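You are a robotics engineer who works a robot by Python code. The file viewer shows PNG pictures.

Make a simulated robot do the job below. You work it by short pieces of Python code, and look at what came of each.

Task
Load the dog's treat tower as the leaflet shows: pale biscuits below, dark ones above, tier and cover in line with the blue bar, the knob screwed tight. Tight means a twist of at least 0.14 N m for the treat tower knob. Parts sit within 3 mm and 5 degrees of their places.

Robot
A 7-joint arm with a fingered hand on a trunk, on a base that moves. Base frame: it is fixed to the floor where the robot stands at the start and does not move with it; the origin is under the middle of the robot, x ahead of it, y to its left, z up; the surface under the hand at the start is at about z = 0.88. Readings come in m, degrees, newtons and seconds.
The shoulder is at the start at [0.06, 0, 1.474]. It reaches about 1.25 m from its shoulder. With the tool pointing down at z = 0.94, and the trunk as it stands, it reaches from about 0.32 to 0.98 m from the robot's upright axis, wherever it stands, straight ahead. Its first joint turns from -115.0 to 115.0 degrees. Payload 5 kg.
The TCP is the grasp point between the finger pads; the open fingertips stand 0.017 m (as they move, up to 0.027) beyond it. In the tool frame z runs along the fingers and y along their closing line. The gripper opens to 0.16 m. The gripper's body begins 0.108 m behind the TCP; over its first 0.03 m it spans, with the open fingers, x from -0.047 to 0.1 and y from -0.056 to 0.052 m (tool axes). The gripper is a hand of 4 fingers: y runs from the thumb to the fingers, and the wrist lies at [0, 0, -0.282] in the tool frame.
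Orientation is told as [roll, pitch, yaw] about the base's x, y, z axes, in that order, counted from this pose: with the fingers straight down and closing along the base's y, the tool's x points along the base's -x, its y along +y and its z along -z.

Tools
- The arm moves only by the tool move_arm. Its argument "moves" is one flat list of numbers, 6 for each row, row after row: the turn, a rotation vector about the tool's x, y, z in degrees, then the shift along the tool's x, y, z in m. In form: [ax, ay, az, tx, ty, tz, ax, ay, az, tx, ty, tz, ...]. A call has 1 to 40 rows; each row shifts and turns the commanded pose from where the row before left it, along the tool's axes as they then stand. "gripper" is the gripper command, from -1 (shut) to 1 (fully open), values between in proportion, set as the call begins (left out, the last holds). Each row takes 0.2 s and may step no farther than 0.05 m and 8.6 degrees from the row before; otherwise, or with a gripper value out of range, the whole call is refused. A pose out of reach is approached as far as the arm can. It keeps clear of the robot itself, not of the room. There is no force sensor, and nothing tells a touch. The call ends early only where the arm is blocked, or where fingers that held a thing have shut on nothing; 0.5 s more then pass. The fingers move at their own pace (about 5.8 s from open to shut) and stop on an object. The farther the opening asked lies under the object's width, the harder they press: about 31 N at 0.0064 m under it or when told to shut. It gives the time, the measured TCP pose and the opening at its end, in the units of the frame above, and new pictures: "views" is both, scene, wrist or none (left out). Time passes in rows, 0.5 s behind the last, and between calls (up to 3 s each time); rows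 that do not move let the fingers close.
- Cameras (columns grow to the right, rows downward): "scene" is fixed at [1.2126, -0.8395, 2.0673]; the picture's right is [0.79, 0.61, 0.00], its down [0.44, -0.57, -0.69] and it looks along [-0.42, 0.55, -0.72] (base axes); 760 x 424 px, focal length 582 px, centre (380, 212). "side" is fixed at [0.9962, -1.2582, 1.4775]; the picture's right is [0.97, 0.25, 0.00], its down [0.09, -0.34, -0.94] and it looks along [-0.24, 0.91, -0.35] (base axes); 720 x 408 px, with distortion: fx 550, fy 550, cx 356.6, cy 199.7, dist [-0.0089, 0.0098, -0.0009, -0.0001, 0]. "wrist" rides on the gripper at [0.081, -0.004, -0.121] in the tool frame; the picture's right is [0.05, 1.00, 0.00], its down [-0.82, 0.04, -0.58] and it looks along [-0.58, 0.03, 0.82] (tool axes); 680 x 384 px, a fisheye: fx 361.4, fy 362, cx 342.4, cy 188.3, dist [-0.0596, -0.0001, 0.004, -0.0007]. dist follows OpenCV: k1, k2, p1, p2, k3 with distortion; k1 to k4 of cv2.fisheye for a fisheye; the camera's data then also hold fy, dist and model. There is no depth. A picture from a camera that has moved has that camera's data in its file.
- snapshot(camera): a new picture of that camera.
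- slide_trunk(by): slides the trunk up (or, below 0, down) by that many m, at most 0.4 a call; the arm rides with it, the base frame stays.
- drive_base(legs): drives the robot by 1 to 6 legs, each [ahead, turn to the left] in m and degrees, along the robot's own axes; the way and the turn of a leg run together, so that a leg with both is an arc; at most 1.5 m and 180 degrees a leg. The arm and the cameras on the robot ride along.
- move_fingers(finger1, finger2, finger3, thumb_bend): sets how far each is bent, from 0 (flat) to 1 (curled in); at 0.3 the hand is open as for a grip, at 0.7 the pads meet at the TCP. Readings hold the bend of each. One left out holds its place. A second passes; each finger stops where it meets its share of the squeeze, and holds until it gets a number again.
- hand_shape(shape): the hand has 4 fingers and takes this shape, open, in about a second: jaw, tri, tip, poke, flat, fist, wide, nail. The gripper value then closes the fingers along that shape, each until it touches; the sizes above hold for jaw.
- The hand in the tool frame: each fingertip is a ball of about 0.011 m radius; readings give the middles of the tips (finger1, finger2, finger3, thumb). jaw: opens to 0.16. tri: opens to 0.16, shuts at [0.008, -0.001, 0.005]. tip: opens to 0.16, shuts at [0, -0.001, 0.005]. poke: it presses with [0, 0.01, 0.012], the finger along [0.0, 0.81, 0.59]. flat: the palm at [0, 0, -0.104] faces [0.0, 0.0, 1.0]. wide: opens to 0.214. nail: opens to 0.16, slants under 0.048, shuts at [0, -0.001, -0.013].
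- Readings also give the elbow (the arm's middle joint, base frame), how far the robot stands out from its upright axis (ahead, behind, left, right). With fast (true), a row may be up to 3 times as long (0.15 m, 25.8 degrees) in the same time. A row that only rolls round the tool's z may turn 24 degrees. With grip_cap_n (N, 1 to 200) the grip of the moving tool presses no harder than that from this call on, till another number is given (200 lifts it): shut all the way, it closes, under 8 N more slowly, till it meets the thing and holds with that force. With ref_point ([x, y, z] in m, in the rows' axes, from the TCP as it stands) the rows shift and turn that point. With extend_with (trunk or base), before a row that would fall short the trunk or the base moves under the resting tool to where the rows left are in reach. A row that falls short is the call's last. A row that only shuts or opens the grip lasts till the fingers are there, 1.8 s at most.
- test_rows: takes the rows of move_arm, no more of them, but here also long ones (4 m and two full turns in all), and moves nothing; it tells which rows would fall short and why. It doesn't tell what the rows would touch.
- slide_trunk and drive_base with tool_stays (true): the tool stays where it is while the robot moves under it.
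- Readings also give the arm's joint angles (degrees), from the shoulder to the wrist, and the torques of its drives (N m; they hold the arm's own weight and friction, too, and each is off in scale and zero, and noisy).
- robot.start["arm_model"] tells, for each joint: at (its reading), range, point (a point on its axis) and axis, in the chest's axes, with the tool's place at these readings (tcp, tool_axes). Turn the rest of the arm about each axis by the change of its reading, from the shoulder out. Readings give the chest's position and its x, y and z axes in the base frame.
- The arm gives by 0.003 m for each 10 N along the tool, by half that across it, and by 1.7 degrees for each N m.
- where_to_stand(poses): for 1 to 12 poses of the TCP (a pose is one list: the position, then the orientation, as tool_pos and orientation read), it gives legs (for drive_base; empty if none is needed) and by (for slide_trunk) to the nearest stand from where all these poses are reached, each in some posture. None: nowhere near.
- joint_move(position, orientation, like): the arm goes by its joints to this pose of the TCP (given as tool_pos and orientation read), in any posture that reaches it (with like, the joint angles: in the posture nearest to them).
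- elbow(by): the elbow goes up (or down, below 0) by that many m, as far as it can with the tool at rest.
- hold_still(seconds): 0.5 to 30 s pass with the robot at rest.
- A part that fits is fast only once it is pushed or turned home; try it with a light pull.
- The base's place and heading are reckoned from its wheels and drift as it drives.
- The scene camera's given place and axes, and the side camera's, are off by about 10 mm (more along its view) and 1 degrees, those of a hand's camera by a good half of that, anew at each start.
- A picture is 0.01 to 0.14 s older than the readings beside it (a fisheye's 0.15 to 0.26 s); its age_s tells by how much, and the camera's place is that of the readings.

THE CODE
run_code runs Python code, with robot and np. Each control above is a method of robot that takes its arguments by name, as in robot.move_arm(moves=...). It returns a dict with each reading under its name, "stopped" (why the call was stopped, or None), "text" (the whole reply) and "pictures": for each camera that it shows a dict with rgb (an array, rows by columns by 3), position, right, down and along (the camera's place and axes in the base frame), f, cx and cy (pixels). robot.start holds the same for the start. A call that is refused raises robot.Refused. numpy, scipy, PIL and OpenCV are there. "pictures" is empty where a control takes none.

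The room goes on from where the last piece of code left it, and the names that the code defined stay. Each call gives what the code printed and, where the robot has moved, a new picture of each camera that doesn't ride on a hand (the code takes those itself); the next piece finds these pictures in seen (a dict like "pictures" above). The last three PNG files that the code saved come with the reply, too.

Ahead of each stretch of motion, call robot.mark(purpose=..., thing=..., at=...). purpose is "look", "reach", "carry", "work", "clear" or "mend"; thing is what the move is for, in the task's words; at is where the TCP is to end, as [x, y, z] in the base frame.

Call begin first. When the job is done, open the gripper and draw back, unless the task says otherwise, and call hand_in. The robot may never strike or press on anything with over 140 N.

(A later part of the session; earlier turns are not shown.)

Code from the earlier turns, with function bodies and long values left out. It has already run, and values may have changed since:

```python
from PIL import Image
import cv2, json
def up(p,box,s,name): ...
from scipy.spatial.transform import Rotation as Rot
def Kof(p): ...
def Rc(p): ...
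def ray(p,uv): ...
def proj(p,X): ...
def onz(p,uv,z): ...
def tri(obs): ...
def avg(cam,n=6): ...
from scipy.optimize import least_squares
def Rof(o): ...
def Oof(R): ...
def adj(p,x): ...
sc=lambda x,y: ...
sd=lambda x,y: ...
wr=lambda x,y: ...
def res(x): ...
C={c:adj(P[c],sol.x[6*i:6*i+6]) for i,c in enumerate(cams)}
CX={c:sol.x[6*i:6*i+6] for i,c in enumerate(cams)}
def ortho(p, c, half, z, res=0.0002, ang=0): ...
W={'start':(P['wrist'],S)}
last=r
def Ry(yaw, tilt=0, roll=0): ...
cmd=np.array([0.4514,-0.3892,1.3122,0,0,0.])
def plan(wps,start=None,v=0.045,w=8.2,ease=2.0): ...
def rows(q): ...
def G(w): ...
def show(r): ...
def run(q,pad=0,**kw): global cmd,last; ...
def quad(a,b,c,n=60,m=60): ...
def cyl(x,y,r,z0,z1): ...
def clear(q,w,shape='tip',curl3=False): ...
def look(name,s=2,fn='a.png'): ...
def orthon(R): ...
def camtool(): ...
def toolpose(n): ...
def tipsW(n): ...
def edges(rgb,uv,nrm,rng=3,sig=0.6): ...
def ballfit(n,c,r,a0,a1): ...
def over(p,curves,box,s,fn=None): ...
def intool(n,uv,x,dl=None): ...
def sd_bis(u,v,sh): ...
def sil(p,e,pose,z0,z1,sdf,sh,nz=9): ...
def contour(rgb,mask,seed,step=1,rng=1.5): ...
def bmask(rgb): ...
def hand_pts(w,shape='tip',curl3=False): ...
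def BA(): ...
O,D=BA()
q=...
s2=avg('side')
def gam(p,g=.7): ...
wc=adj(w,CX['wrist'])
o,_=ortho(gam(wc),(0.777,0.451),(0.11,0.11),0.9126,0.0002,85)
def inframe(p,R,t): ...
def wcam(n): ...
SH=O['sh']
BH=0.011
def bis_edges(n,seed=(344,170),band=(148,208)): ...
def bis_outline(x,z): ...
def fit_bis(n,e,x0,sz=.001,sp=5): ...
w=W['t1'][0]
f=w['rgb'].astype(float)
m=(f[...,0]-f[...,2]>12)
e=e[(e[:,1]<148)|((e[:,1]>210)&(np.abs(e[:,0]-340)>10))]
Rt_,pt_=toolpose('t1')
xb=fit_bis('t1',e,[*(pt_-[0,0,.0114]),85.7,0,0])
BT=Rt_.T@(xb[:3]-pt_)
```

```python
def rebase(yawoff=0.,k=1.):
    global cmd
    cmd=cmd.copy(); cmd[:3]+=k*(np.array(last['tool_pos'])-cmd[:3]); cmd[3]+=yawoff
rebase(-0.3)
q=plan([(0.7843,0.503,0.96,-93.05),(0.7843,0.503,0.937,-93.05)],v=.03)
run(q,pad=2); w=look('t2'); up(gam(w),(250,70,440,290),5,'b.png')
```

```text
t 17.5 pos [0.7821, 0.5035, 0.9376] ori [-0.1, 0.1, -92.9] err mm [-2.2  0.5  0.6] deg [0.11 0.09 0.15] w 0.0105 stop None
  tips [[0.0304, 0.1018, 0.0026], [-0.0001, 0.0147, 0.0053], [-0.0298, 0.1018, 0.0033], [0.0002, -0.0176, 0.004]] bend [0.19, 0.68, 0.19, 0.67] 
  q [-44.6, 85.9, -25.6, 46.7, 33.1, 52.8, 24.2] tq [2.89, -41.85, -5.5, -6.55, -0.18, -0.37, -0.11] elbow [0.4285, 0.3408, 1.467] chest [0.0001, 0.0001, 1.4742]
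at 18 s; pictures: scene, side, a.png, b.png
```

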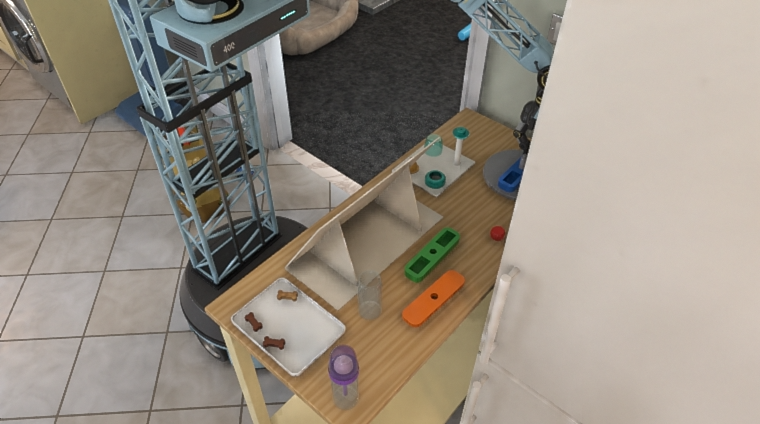

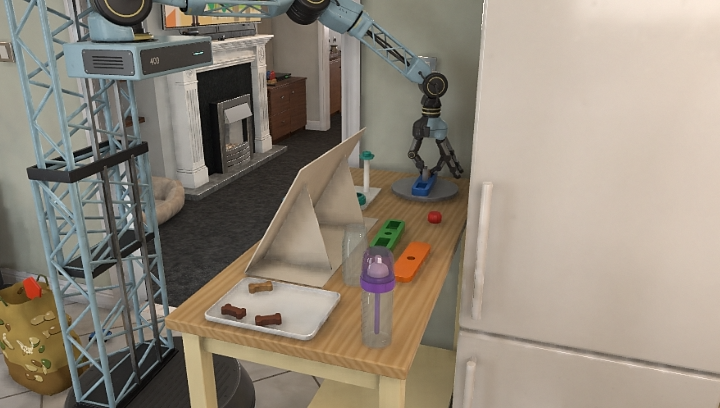

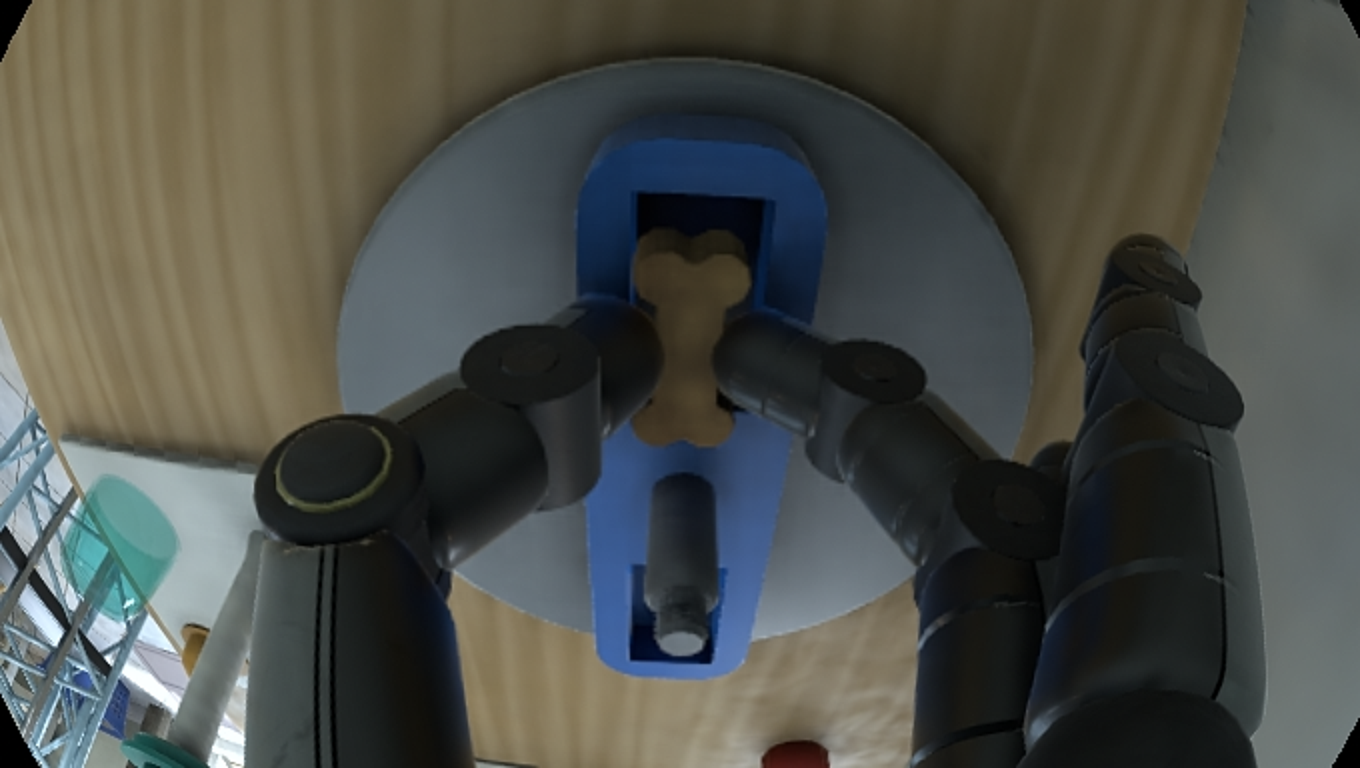

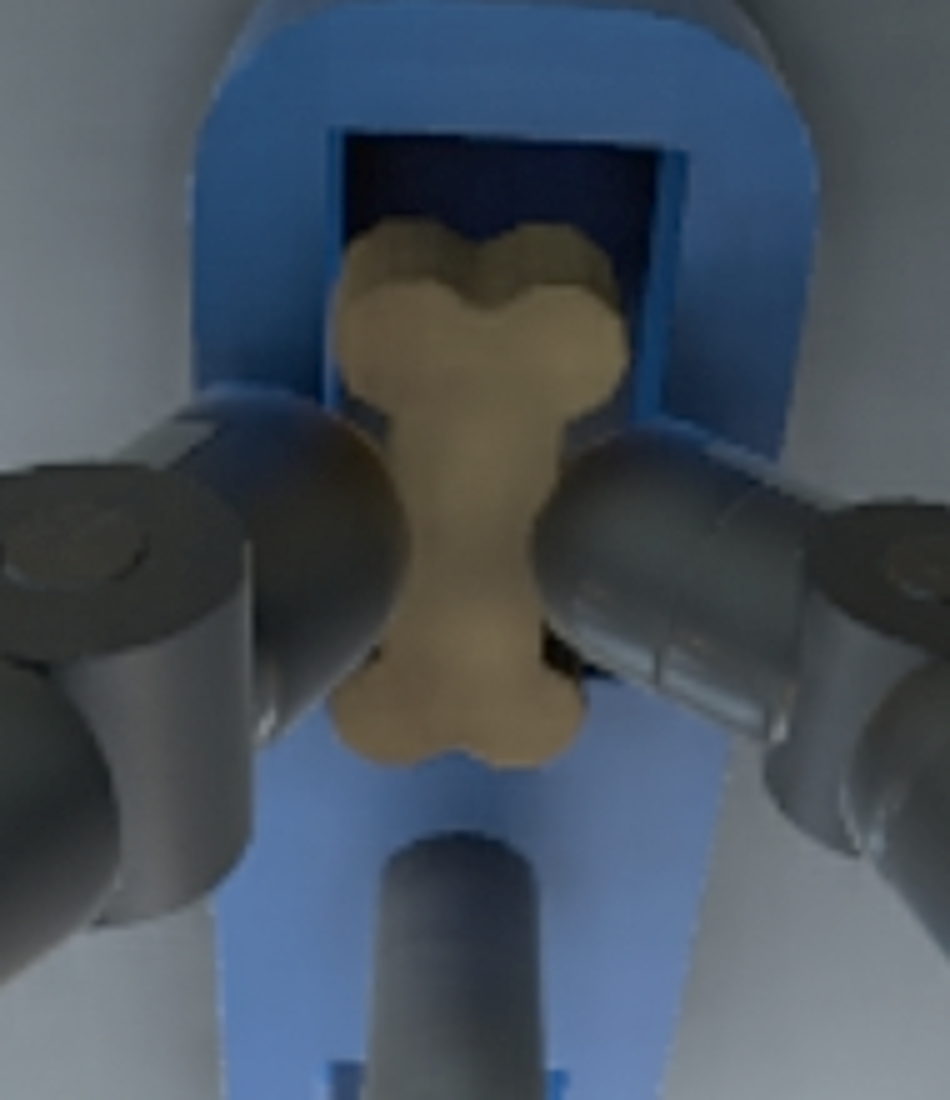

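```python
def seg(a,b,n=12,m=.1):
    t=np.linspace(m,1-m,n)[:,None]; return np.array(a)*(1-t)+np.array(b)*t
def arc(c,r,a0,a1,n=20):
    a=np.radians(np.linspace(a0,a1,n)); return np.c_[c[0]+r*np.cos(a),c[1]+r*np.sin(a),np.full(n,c[2])]
def curvefit(model,p0,views,free,prior={},noise=(.0005,.002),rngs=(4,2.5,1.5),verbose=True,thr=5):
    # model(p)->dict name->Nx3 ; views: name->(camera,[curve names],mask fn)
    p=dict(p0); vn=list(views); nz=np.zeros((len(vn),6))
    for rng in rngs:
        M=model(p); obs=[]
        for j,n in enumerate(vn):
            c,cs,mk=views[n]; c=adj(c,nz[j])
            for k in cs:
                uv=proj(c,M[k]); T=np.gradient(uv,axis=0); N=np.c_[T[:,1],-T[:,0]]; N/=np.linalg.norm(N,axis=1)[:,None]
                e,g=edges(c['rgb'],uv,N,rng); H_,W_=c['rgb'].shape[:2]
                ok=(g>thr)&(uv[:,0]>3)&(uv[:,0]<W_-4)&(uv[:,1]>3)&(uv[:,1]<H_-4)
                if mk is not None: ok&=~mk[np.clip(uv[:,1].round().astype(int),0,H_-1),np.clip(uv[:,0].round().astype(int),0,W_-1)]
                if ok.any(): obs.append((j,k,ok,e[ok],N[ok]))
        def f(x):
            q=dict(p); q.update(zip(free,x)); M=model(q); z=x[len(free):].reshape(-1,6); cc=[adj(views[n][0],z[j]) for j,n in enumerate(vn)]
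            return np.concatenate([((proj(cc[j],M[k][ok])-e)*N).sum(1)/.7 for j,k,ok,e,N in obs]+[(z/np.repeat(noise,3)).ravel(),[(q[k]-m)/s for k,(m,s) in prior.items()]])
        s=least_squares(f,np.r_[[p[k] for k in free],nz.ravel()],loss='soft_l1',x_scale='jac',max_nfev=20)
        p.update(zip(free,s.x)); nz=s.x[len(free):].reshape(-1,6)
    sg=np.sqrt(np.diag(np.linalg.pinv(s.jac.T@s.jac)))
    if verbose: print({k:(round(float(p[k]),4),round(float(v),4)) for k,v in zip(free,sg)},'med',round(float(np.median(np.abs(s.fun))),2),'n',len(s.fun)); print(nz)
    return p,{n:adj(views[n][0],nz[j]) for j,n in enumerate(vn)}
def bar(p):
    L,Wd,a,b,pw,rc=p['L'],p['W'],p['a'],p['b'],p['pw'],p['rc']; M={}
    for s,t in((1,'F'),(-1,'N')):
        M['end'+t]=seg((s*L,-Wd+rc,0),(s*L,Wd-rc,0)); M['endb'+t]=M['end'+t]-[0,0,p['h']]
        M['po'+t]=seg((s*b,-pw,0),(s*b,pw,0)); M['pi'+t]=seg((s*a,-pw,0),(s*a,pw,0),20,.03)
        M['pl'+t]=seg((s*a,pw,0),(s*b,pw,0)); M['pr'+t]=seg((s*a,-pw,0),(s*b,-pw,0))
    M['sl']=seg((-L+rc,Wd,0),(L-rc,Wd,0),50,.02); M['sr']=seg((-L+rc,-Wd,0),(L-rc,-Wd,0),50,.02)
    M['c1']=arc((-L+rc,Wd-rc,0),rc,95,175,8); M['c2']=arc((-L+rc,-Wd+rc,0),rc,185,265,8)
    M['c3']=arc((L-rc,Wd-rc,0),rc,5,85,8); M['c4']=arc((L-rc,-Wd+rc,0),rc,-85,-5,8)
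    if 'rd' in p:
        M['disc']=arc((0,0,-p['h']),p['rd'],35,325,100)
        M['pbase']=arc((0,0,0),p['rp'],-70,70,14); M['ptop']=arc((0,0,p['hp']),p['rt'],0,345,24)
        M['psl']=seg((0.001,p['rp'],0),(0.001,p['rp'],.028)); M['psr']=seg((0.001,-p['rp'],0),(0.001,-p['rp'],.028))
    if 'rh' in p: M['hole']=arc((0,0,0),p['rh'],0,350,36)
    R=Rot.from_euler('ZYX',[p['ang'],p.get('pit',0),p.get('rol',0)],degrees=True).as_matrix()
    return {k:v@R.T+[p['x'],p['y'],p['z']] for k,v in M.items()}
def polymask(polys):
    m=np.zeros((384,680),np.uint8)
    for pl in polys: cv2.fillPoly(m,[(np.array(pl)/2).astype(np.int32)],1)
    return m>0
FM=[[(240,768),(245,440),(330,405),(455,350),(580,285),(640,290),(672,350),(650,410),(612,440),(605,495),(455,570),(480,768)],[(905,768),(905,570),(800,475),(800,440),(705,390),(715,300),(780,298),(930,345),(1050,440),(1110,225),(1180,225),(1280,450),(1280,768)]]
BM=[[(626,222),(758,222),(758,310),(742,452),(624,452)]]
mk1=polymask(FM+BM); 
T0=dict(x=.7805,y=.4435,z=.9126,ang=87.25,L=.099,W=.0275,a=.031,b=.087,pw=.015,rc=.018,h=.022,rd=.108,rp=.009,hp=.05,rt=.005)
base=['endF','endN','endbF','poF','poN','plF','prF','sl','sr','c1','c2','disc','ptop']
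TV={'t1':(wcam('t1'),base,mk1),'t2':(wcam('t2'),base+['pbase','psl','psr'],mk1)}
T,TC=curvefit(bar,T0,TV,['x','y','z','ang','L','W','b','pw','rc','h','rd','rp','hp','rt'])
ims=[over(gam(TC[n]),[proj(TC[n],np.vstack(list(bar(T).values())))],(220,20,480,360),3) for n in TC]
Image.fromarray(np.hstack(ims)).save('a.png')
```

```text
{'x': (0.7804, 0.0005), 'y': (0.4444, 0.0016), 'z': (0.9133, 0.0019), 'ang': (87.1596, 0.0936), 'L': (0.0985, 0.001), 'W': (0.0273, 0.0003), 'b': (0.0865, 0.0009), 'pw': (0.0152, 0.0002), 'rc': (0.019, 0.0006), 'h': (0.024, 0.0003), 'rd': (0.1108, 0.0012), 'rp': (0.0088, 0.0001), 'hp': (0.05, 0.0006), 'rt': (0.0051, 0.0001)} med 0.21 n 506
[[ 0.0001 -0.     -0.      0.0014 -0.001  -0.0003]
 [-0.0001  0.      0.      0.0051  0.0002 -0.0002]]
at 18 s; pictures: a.png
```

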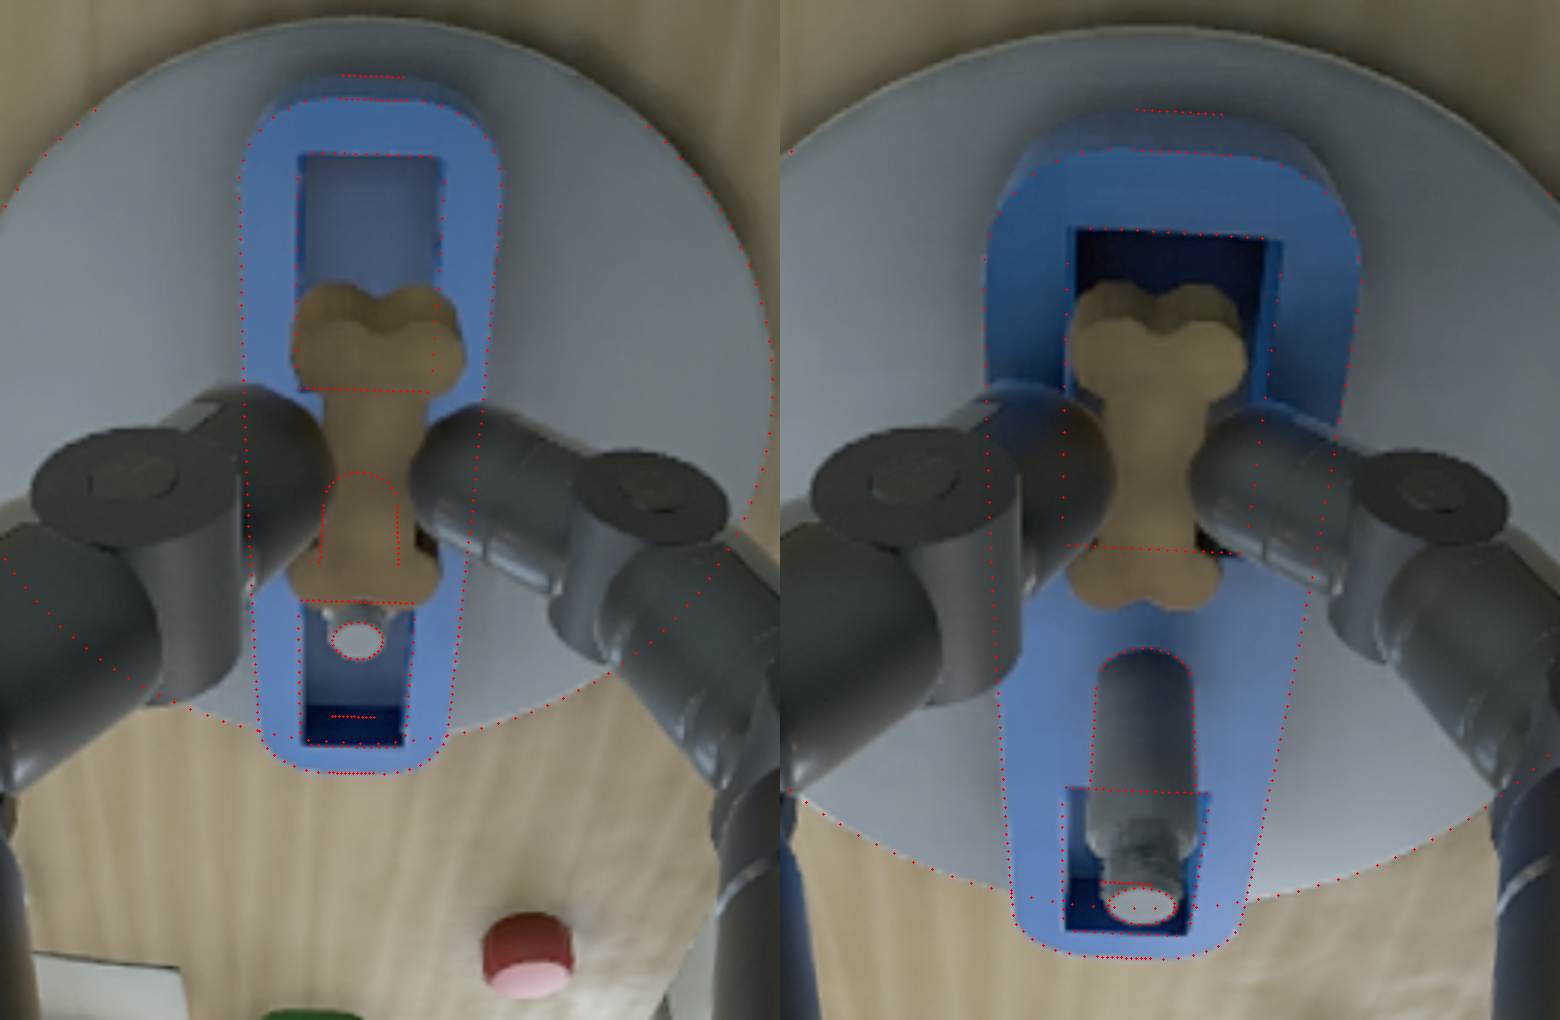

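```python
T['a']=.0305
def relW(cfit,n,X):   # world point of a fit -> world as the readings of picture n have it
    c=wcam(n); return c['position']+Rc(c)@(Rc(cfit).T@(np.array(X)-cfit['position']))
def pocket(T,s): a=np.radians(T['ang']); d=s*(T['a']+T['b'])/2; return np.array([T['x']+d*np.cos(a),T['y']+d*np.sin(a),T['z']])
Rt_,pt_=toolpose('t2'); pk=relW(TC['t2'],'t2',pocket(T,1)); d=pk+[0,0,.0062]-(pt_+Rt_@[-.001,-.001,.0114]); print(pk,d)
assert np.abs(d[:2]).max()<.004
run(np.array([cmd,cmd+[d[0],d[1],d[2]/2,0,0,0],cmd+[*d,0,0,0]]),pad=1); w=look('t3'); up(gam(w),(250,70,440,290),5,'b.png')
```

```text
[0.7834 0.5022 0.9137] [ 0.0023 -0.0003 -0.0063]
t 18.2 pos [0.785, 0.5037, 0.9371] ori [-0.3, 0.2, -92.9] err mm [-1.6  1.   6.4] deg [0.22 0.29 0.15] w 0.0109 stop None
  tips [[0.0304, 0.1018, 0.0026], [-0.0001, 0.0147, 0.0053], [-0.0298, 0.1018, 0.0033], [0.0002, -0.0176, 0.004]] bend [0.19, 0.68, 0.19, 0.67] 
  q [-44.1, 86.7, -25.7, 45.0, 32.9, 53.7, 24.5] tq [3.62, -37.22, -5.31, -4.75, -0.24, -1.65, -0.07] elbow [0.4318, 0.3334, 1.4615] chest [-0.0006, 0.0001, 1.4741]
at 18 s; pictures: scene, side, a.png, b.png
```

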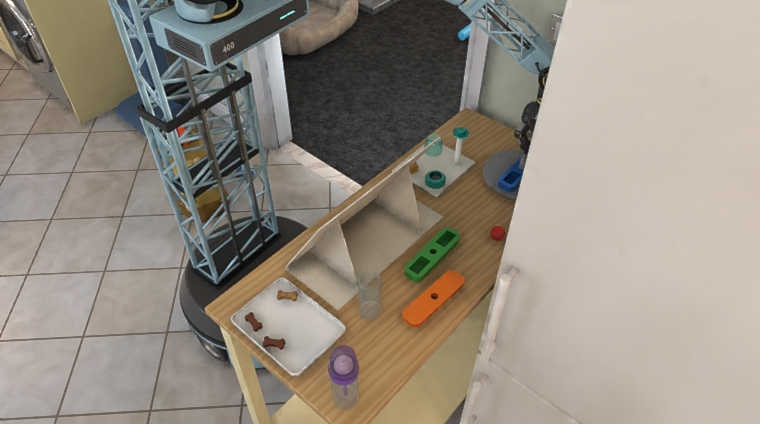

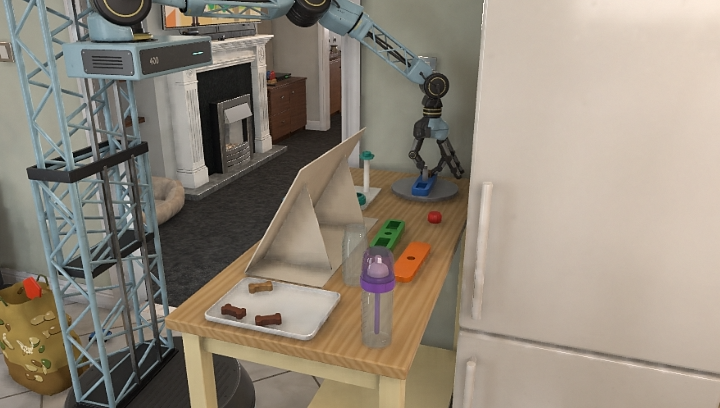

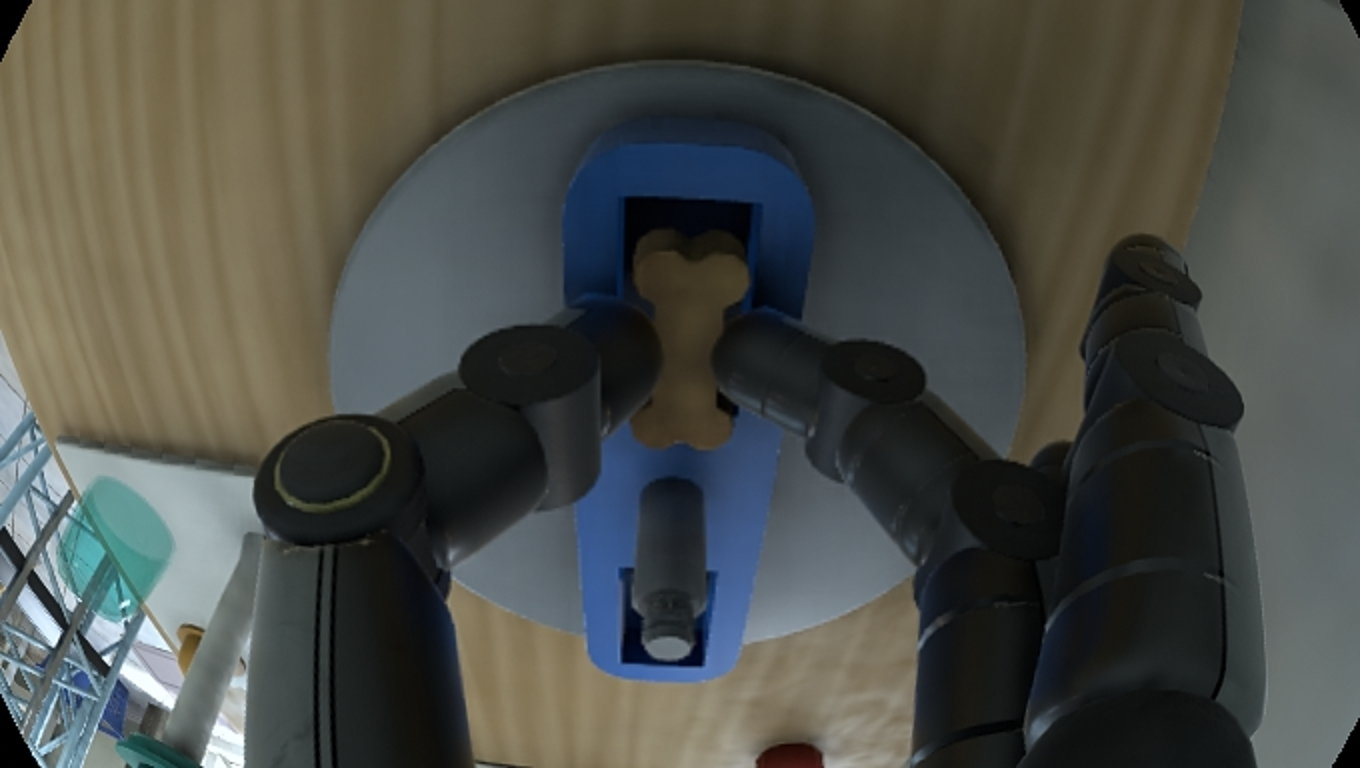

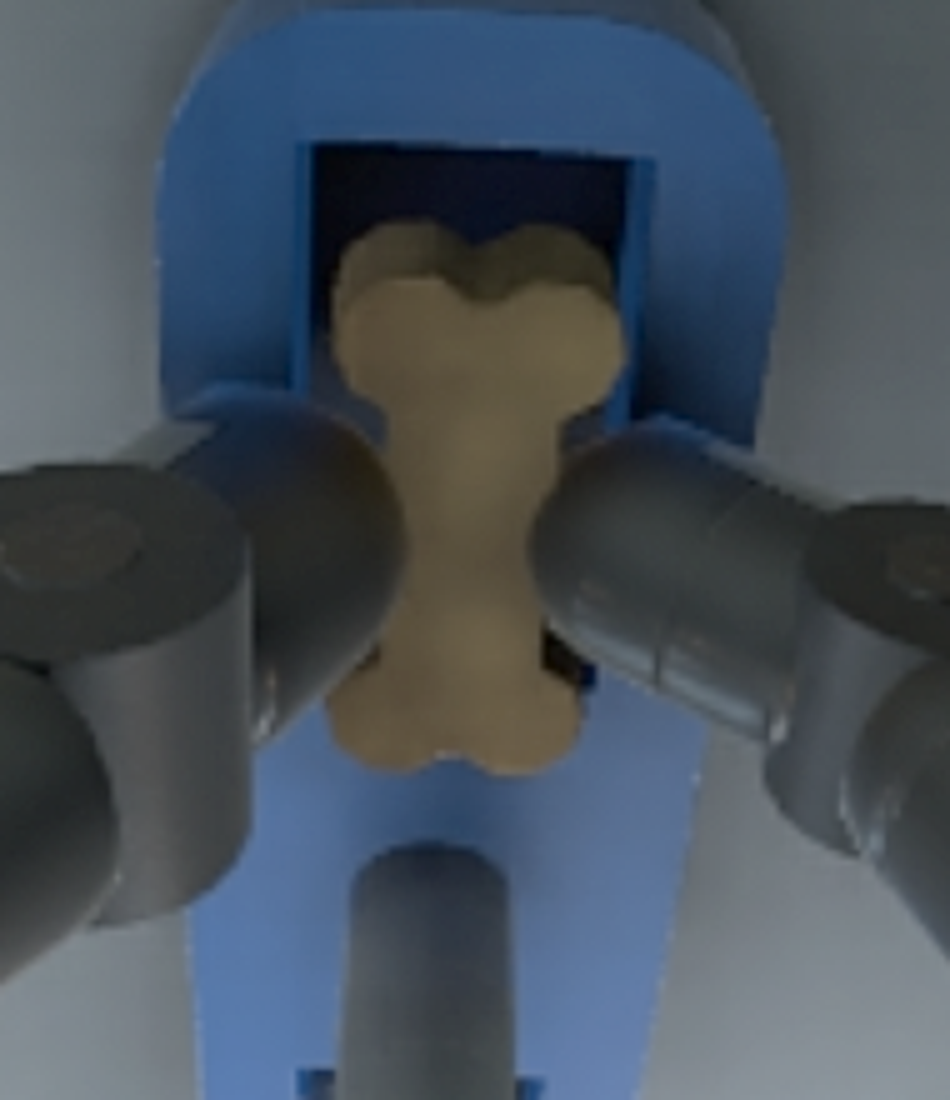

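```python
side_t1=s2; side_t3=avg('side')
T2,TC2=curvefit(bar,T,{'t3':(wcam('t3'),base+['pbase','psl','psr'],mk1)},['x','y','z','ang'],rngs=(6,3,1.5))
# scale from the side camera alone (tower placed where the wrist camera has it)
def bars(p):
    q=dict(p)
    for k in['L','W','a','b','pw','rc','h','rd','rp','hp','rt']: q[k]=p[k]*p['s']
    M=bar(q); M['disc']=np.vstack([arc((p['x'],p['y'],p['z']-q['h']),q['rd'],-15,50,30)]); M['disc2']=arc((p['x'],p['y'],p['z']-q['h']),q['rd'],130,200,30); return M
Ts,TCs=curvefit(bars,dict(T,s=1.,x=.7775),{'side':(C['side'],['disc','disc2','sl','poN','endF'],None)},['x','z','s'],noise=(1e-5,1e-5),rngs=(2,1.5,1))
a=over(C['side'],[proj(C['side'],np.vstack(list(bars(Ts).values())))],(385,125,475,205),9)
b=over(side_t3,[proj(C['side'],tipsW('t3')),proj(C['side'],np.vstack([bar(T)[k] for k in['ptop','endF']]))],(385,125,475,205),9)
c=over(side_t1,[proj(C['side'],tipsW('t1')),proj(C['side'],np.vstack([bar(T)[k] for k in['ptop','endF']]))],(385,125,475,205),9)
Image.fromarray(np.hstack([b,c])).save('a.png'); a.save('b.png')
ims=[over(gam(W[n][0]),[],(270,100,420,240),4) for n in['p2c','t2','t3']]; Image.fromarray(np.hstack(ims)).save('c.png')
```

```text
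{'x': (0.7815, 0.0007), 'y': (0.445, 0.0005), 'z': (0.9141, 0.0005), 'ang': (87.298, 0.1741)} med 0.24 n 268
[[-0.     -0.     -0.      0.004   0.0025  0.0013]]
{'x': (0.7779, 0.0003), 'z': (0.9133, 0.0004), 's': (0.968, 0.004)} med 0.11 n 140
[[ 0.  0.  0.  0. -0.  0.]]
at 18 s; pictures: a.png, b.png, c.png
```

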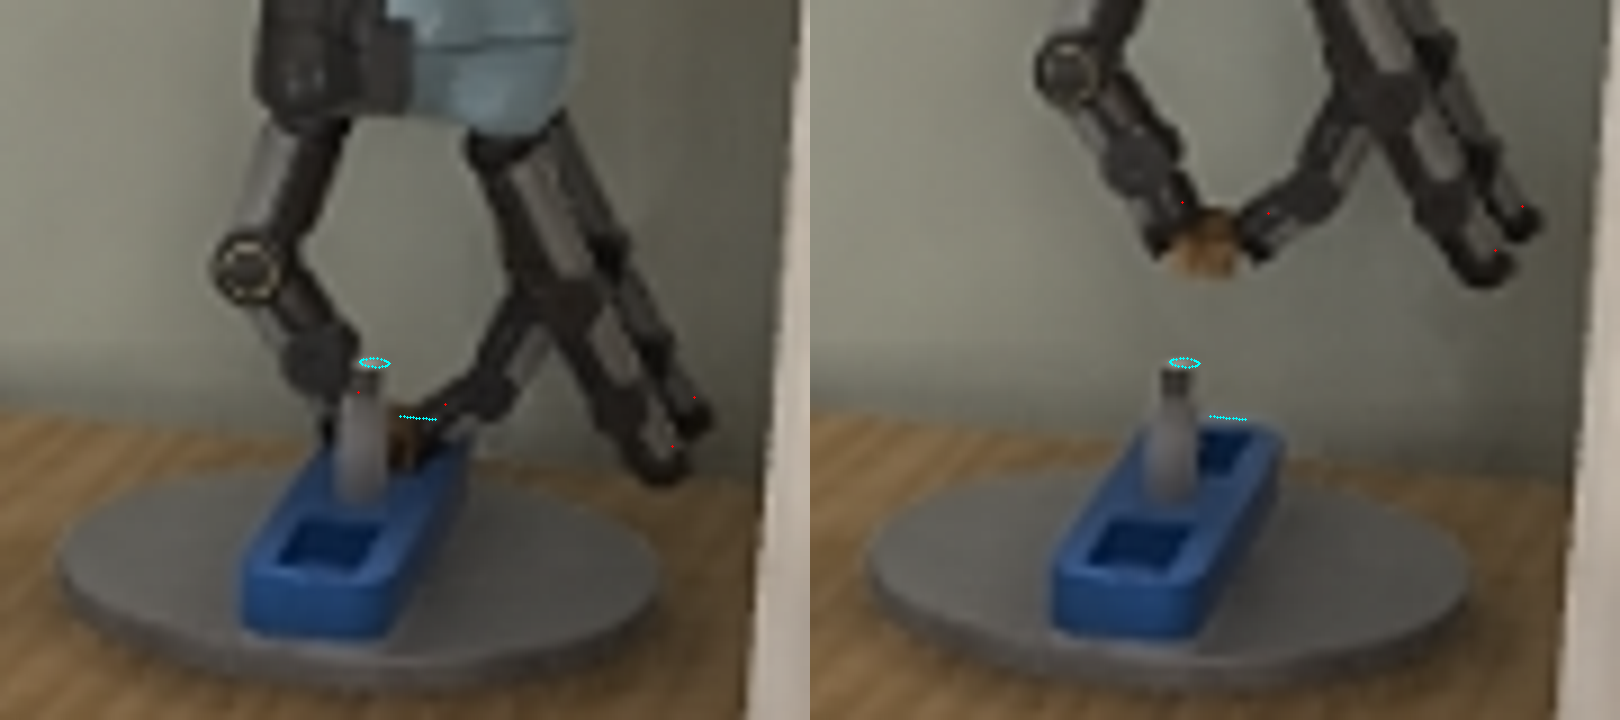

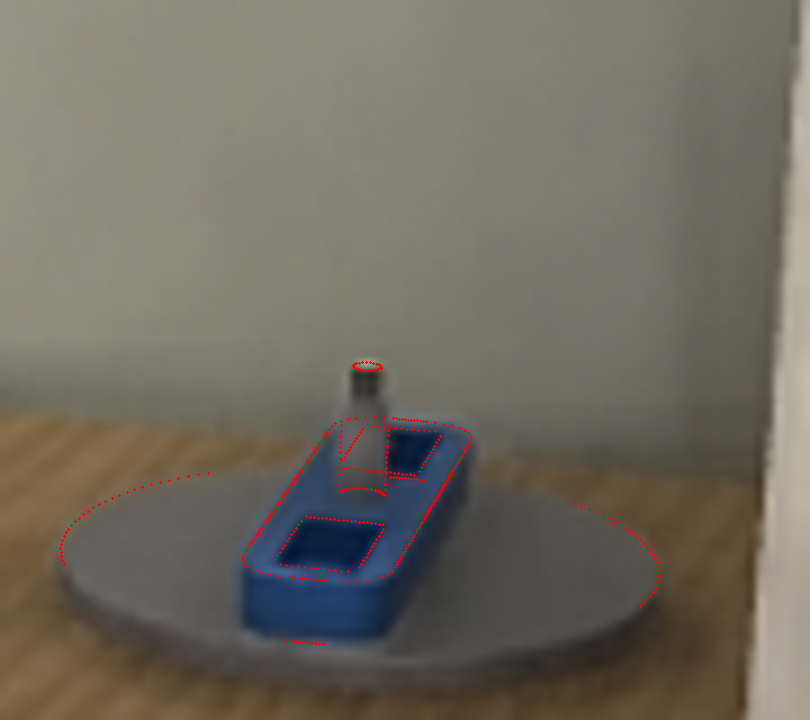

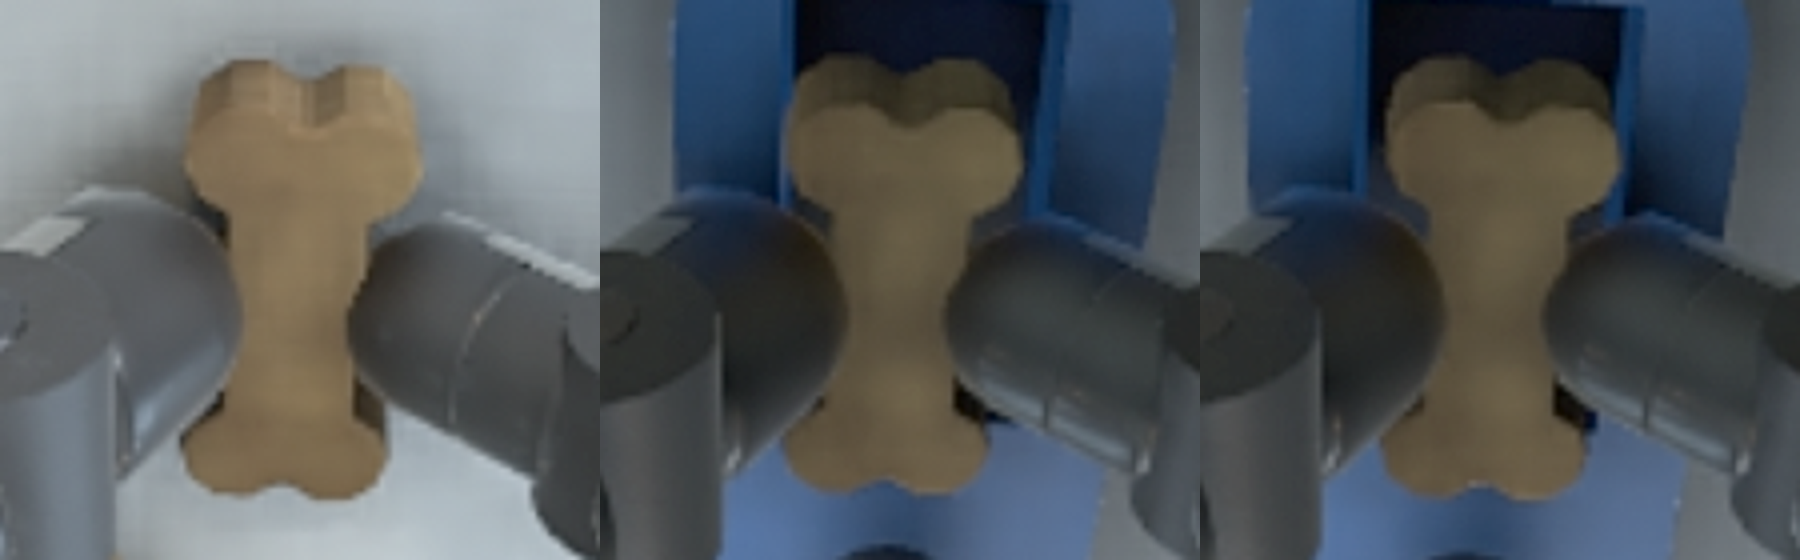

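```python
for k in['L','W','a','b','pw','rc','h','rd','rp','hp','rt']: T[k]*=.966
c=wcam('t3'); X=c['position']+.966*(np.array([T2['x'],T2['y'],T2['z']])-c['position']); T.update(x=X[0],y=X[1],z=X[2])
T,TC2=curvefit(bar,T,{'t3':(c,base+['pbase','psl','psr'],mk1)},['x','y','z','ang'],rngs=(3,2,1.5)); print(T)
Rt_,pt_=toolpose('t3'); pk=relW(TC2['t3'],'t3',pocket(T,1)); d=pk-(pt_+Rt_@[-.0016,-.0012,.0125]); print(pk,d,'pocket in tool',Rt_.T@(pk-pt_))
assert np.abs(d[:2]).max()<.006
run(np.array([cmd,cmd+[0,0,.007,0,0,0],cmd+[d[0],d[1],.007,0,0,0]]),pad=2); w=look('t4'); up(gam(w),(250,70,440,290),5,'b.png')
```

```text
{'x': (0.7816, 0.0007), 'y': (0.4498, 0.0005), 'z': (0.919, 0.0005), 'ang': (87.3245, 0.1772)} med 0.25 n 269
[[ 0.     -0.     -0.      0.004   0.0026  0.0013]]
{'x': np.float64(0.7816100288779676), 'y': np.float64(0.449790724130413), 'z': np.float64(0.9190086547615863), 'ang': np.float64(87.32453538417879), 'L': np.float64(0.09511054168318436), 'W': np.float64(0.026365808332286134), 'a': 0.029463, 'b': np.float64(0.08358411555862577), 'pw': np.float64(0.014713066234687704), 'rc': np.float64(0.018347569207432742), 'h': np.float64(0.023181270039457514), 'rd': np.float64(0.10706602857753453), 'rp': np.float64(0.008470477104441756), 'hp': np.float64(0.04828852930752314), 'rt': np.float64(0.004932137272923552)}
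[0.7838 0.5057 0.9193] [ 0.0002  0.0035 -0.0053] pocket in tool [ 0.002  -0.0012  0.0178]
t 19.2 pos [0.7845, 0.5063, 0.9383] ori [-0.1, 0.1, -93.0] err mm [-2.3  0.1  0.6] deg [0.11 0.09 0.05] w 0.0101 stop None
  tips [[0.0304, 0.1018, 0.0026], [-0.0005, 0.0159, 0.0072], [-0.0298, 0.1018, 0.0033], [-0.0005, -0.017, 0.0032]] bend [0.19, 0.67, 0.19, 0.67] 
  q [-44.5, 86.4, -25.6, 45.5, 32.8, 53.4, 24.7] tq [2.26, -42.46, -5.25, -6.3, -0.08, -0.45, -0.09] elbow [0.429, 0.3369, 1.4657] chest [0.0013, -0.0006, 1.473]
at 19 s; pictures: scene, side, a.png, b.png
```

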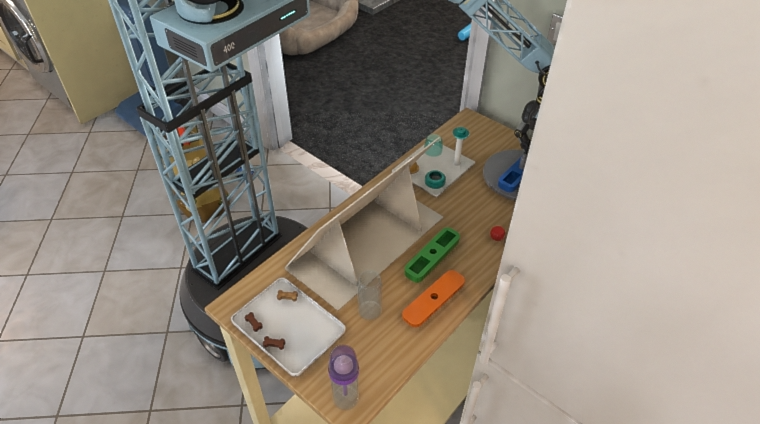

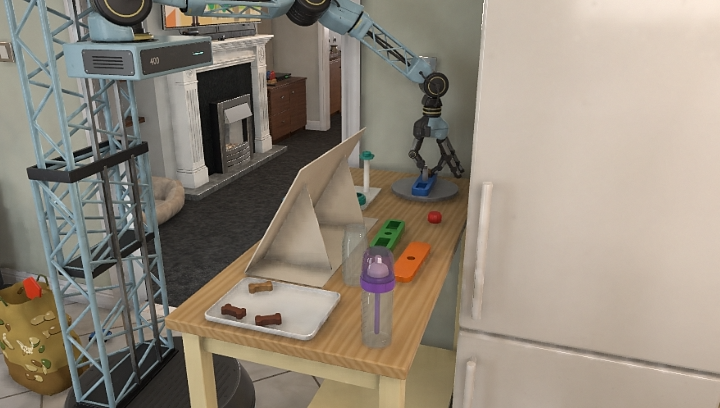

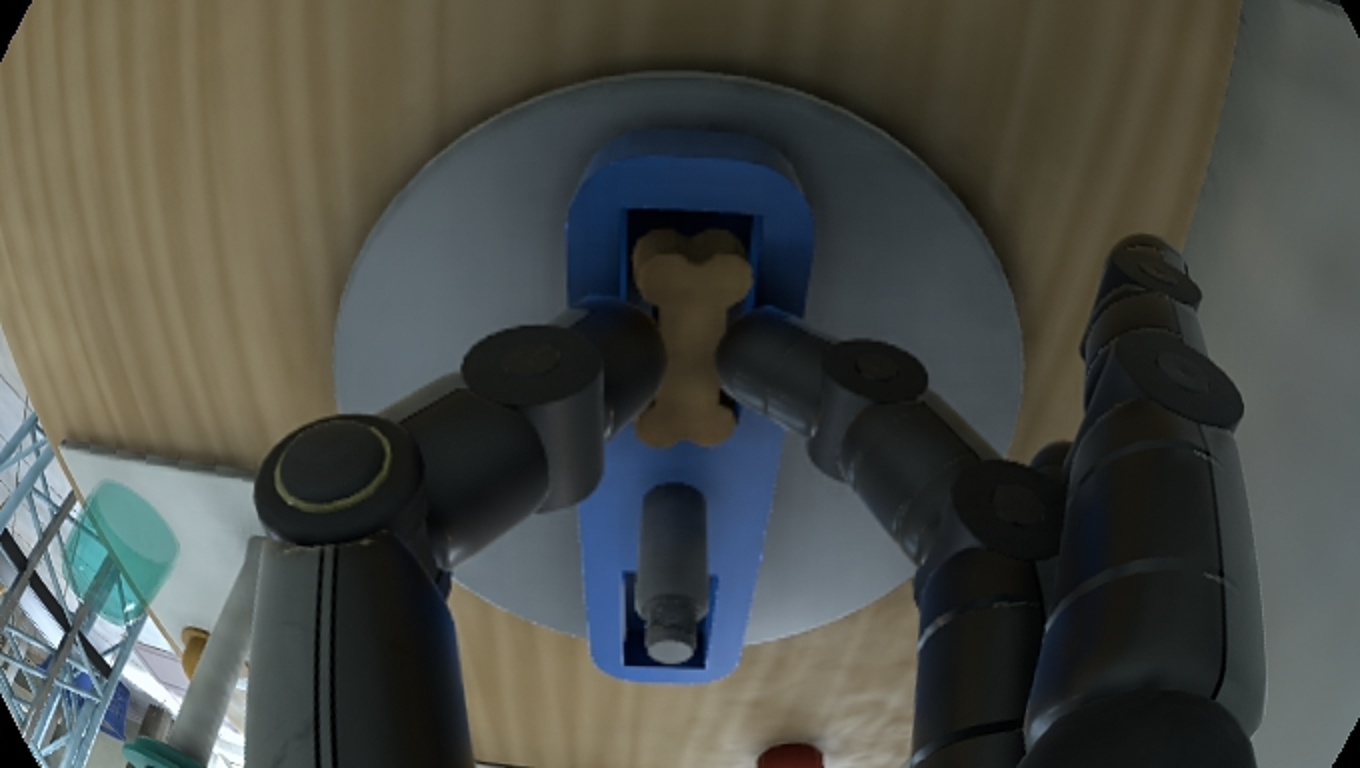

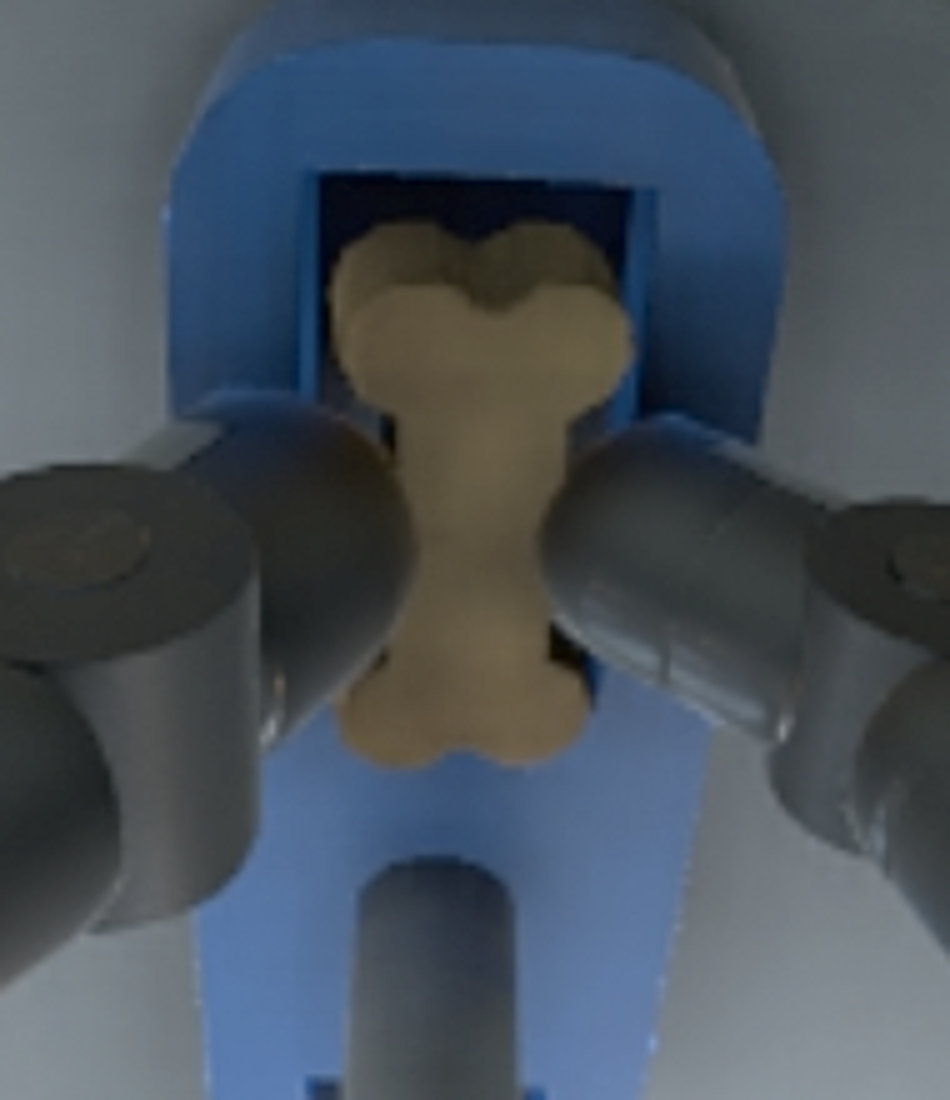

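```python
robot.mark(purpose='clear',thing='pale biscuit',at=[0.7845,0.507,0.938])
run(np.array([cmd,cmd+[-.0003,.0006,0,0,0,0]]),pad=3,gripper=G(0.024)); w=look('t5'); up(gam(w),(250,70,440,290),5,'b.png')
```

```text
t 21.0 pos [0.7851, 0.5074, 0.9381] ori [-0.1, 0.1, -93.0] err mm [-1.4  0.6  0.4] deg [0.11 0.09 0.05] w 0.0248 stop None
  tips [[0.0299, 0.1245, -0.0144], [-0.0002, 0.0217, 0.0062], [-0.0297, 0.1244, -0.0144], [-0.0001, -0.0249, 0.0033]] bend [0.02, 0.64, 0.02, 0.64] 
  q [-44.4, 86.5, -25.7, 45.1, 32.7, 53.6, 24.9] tq [2.25, -41.71, -4.99, -7.14, -0.14, -0.45, -0.04] elbow [0.4301, 0.3351, 1.4638] chest [0.0014, -0.0004, 1.473]
at 21 s; pictures: scene, side, a.png, b.png
```

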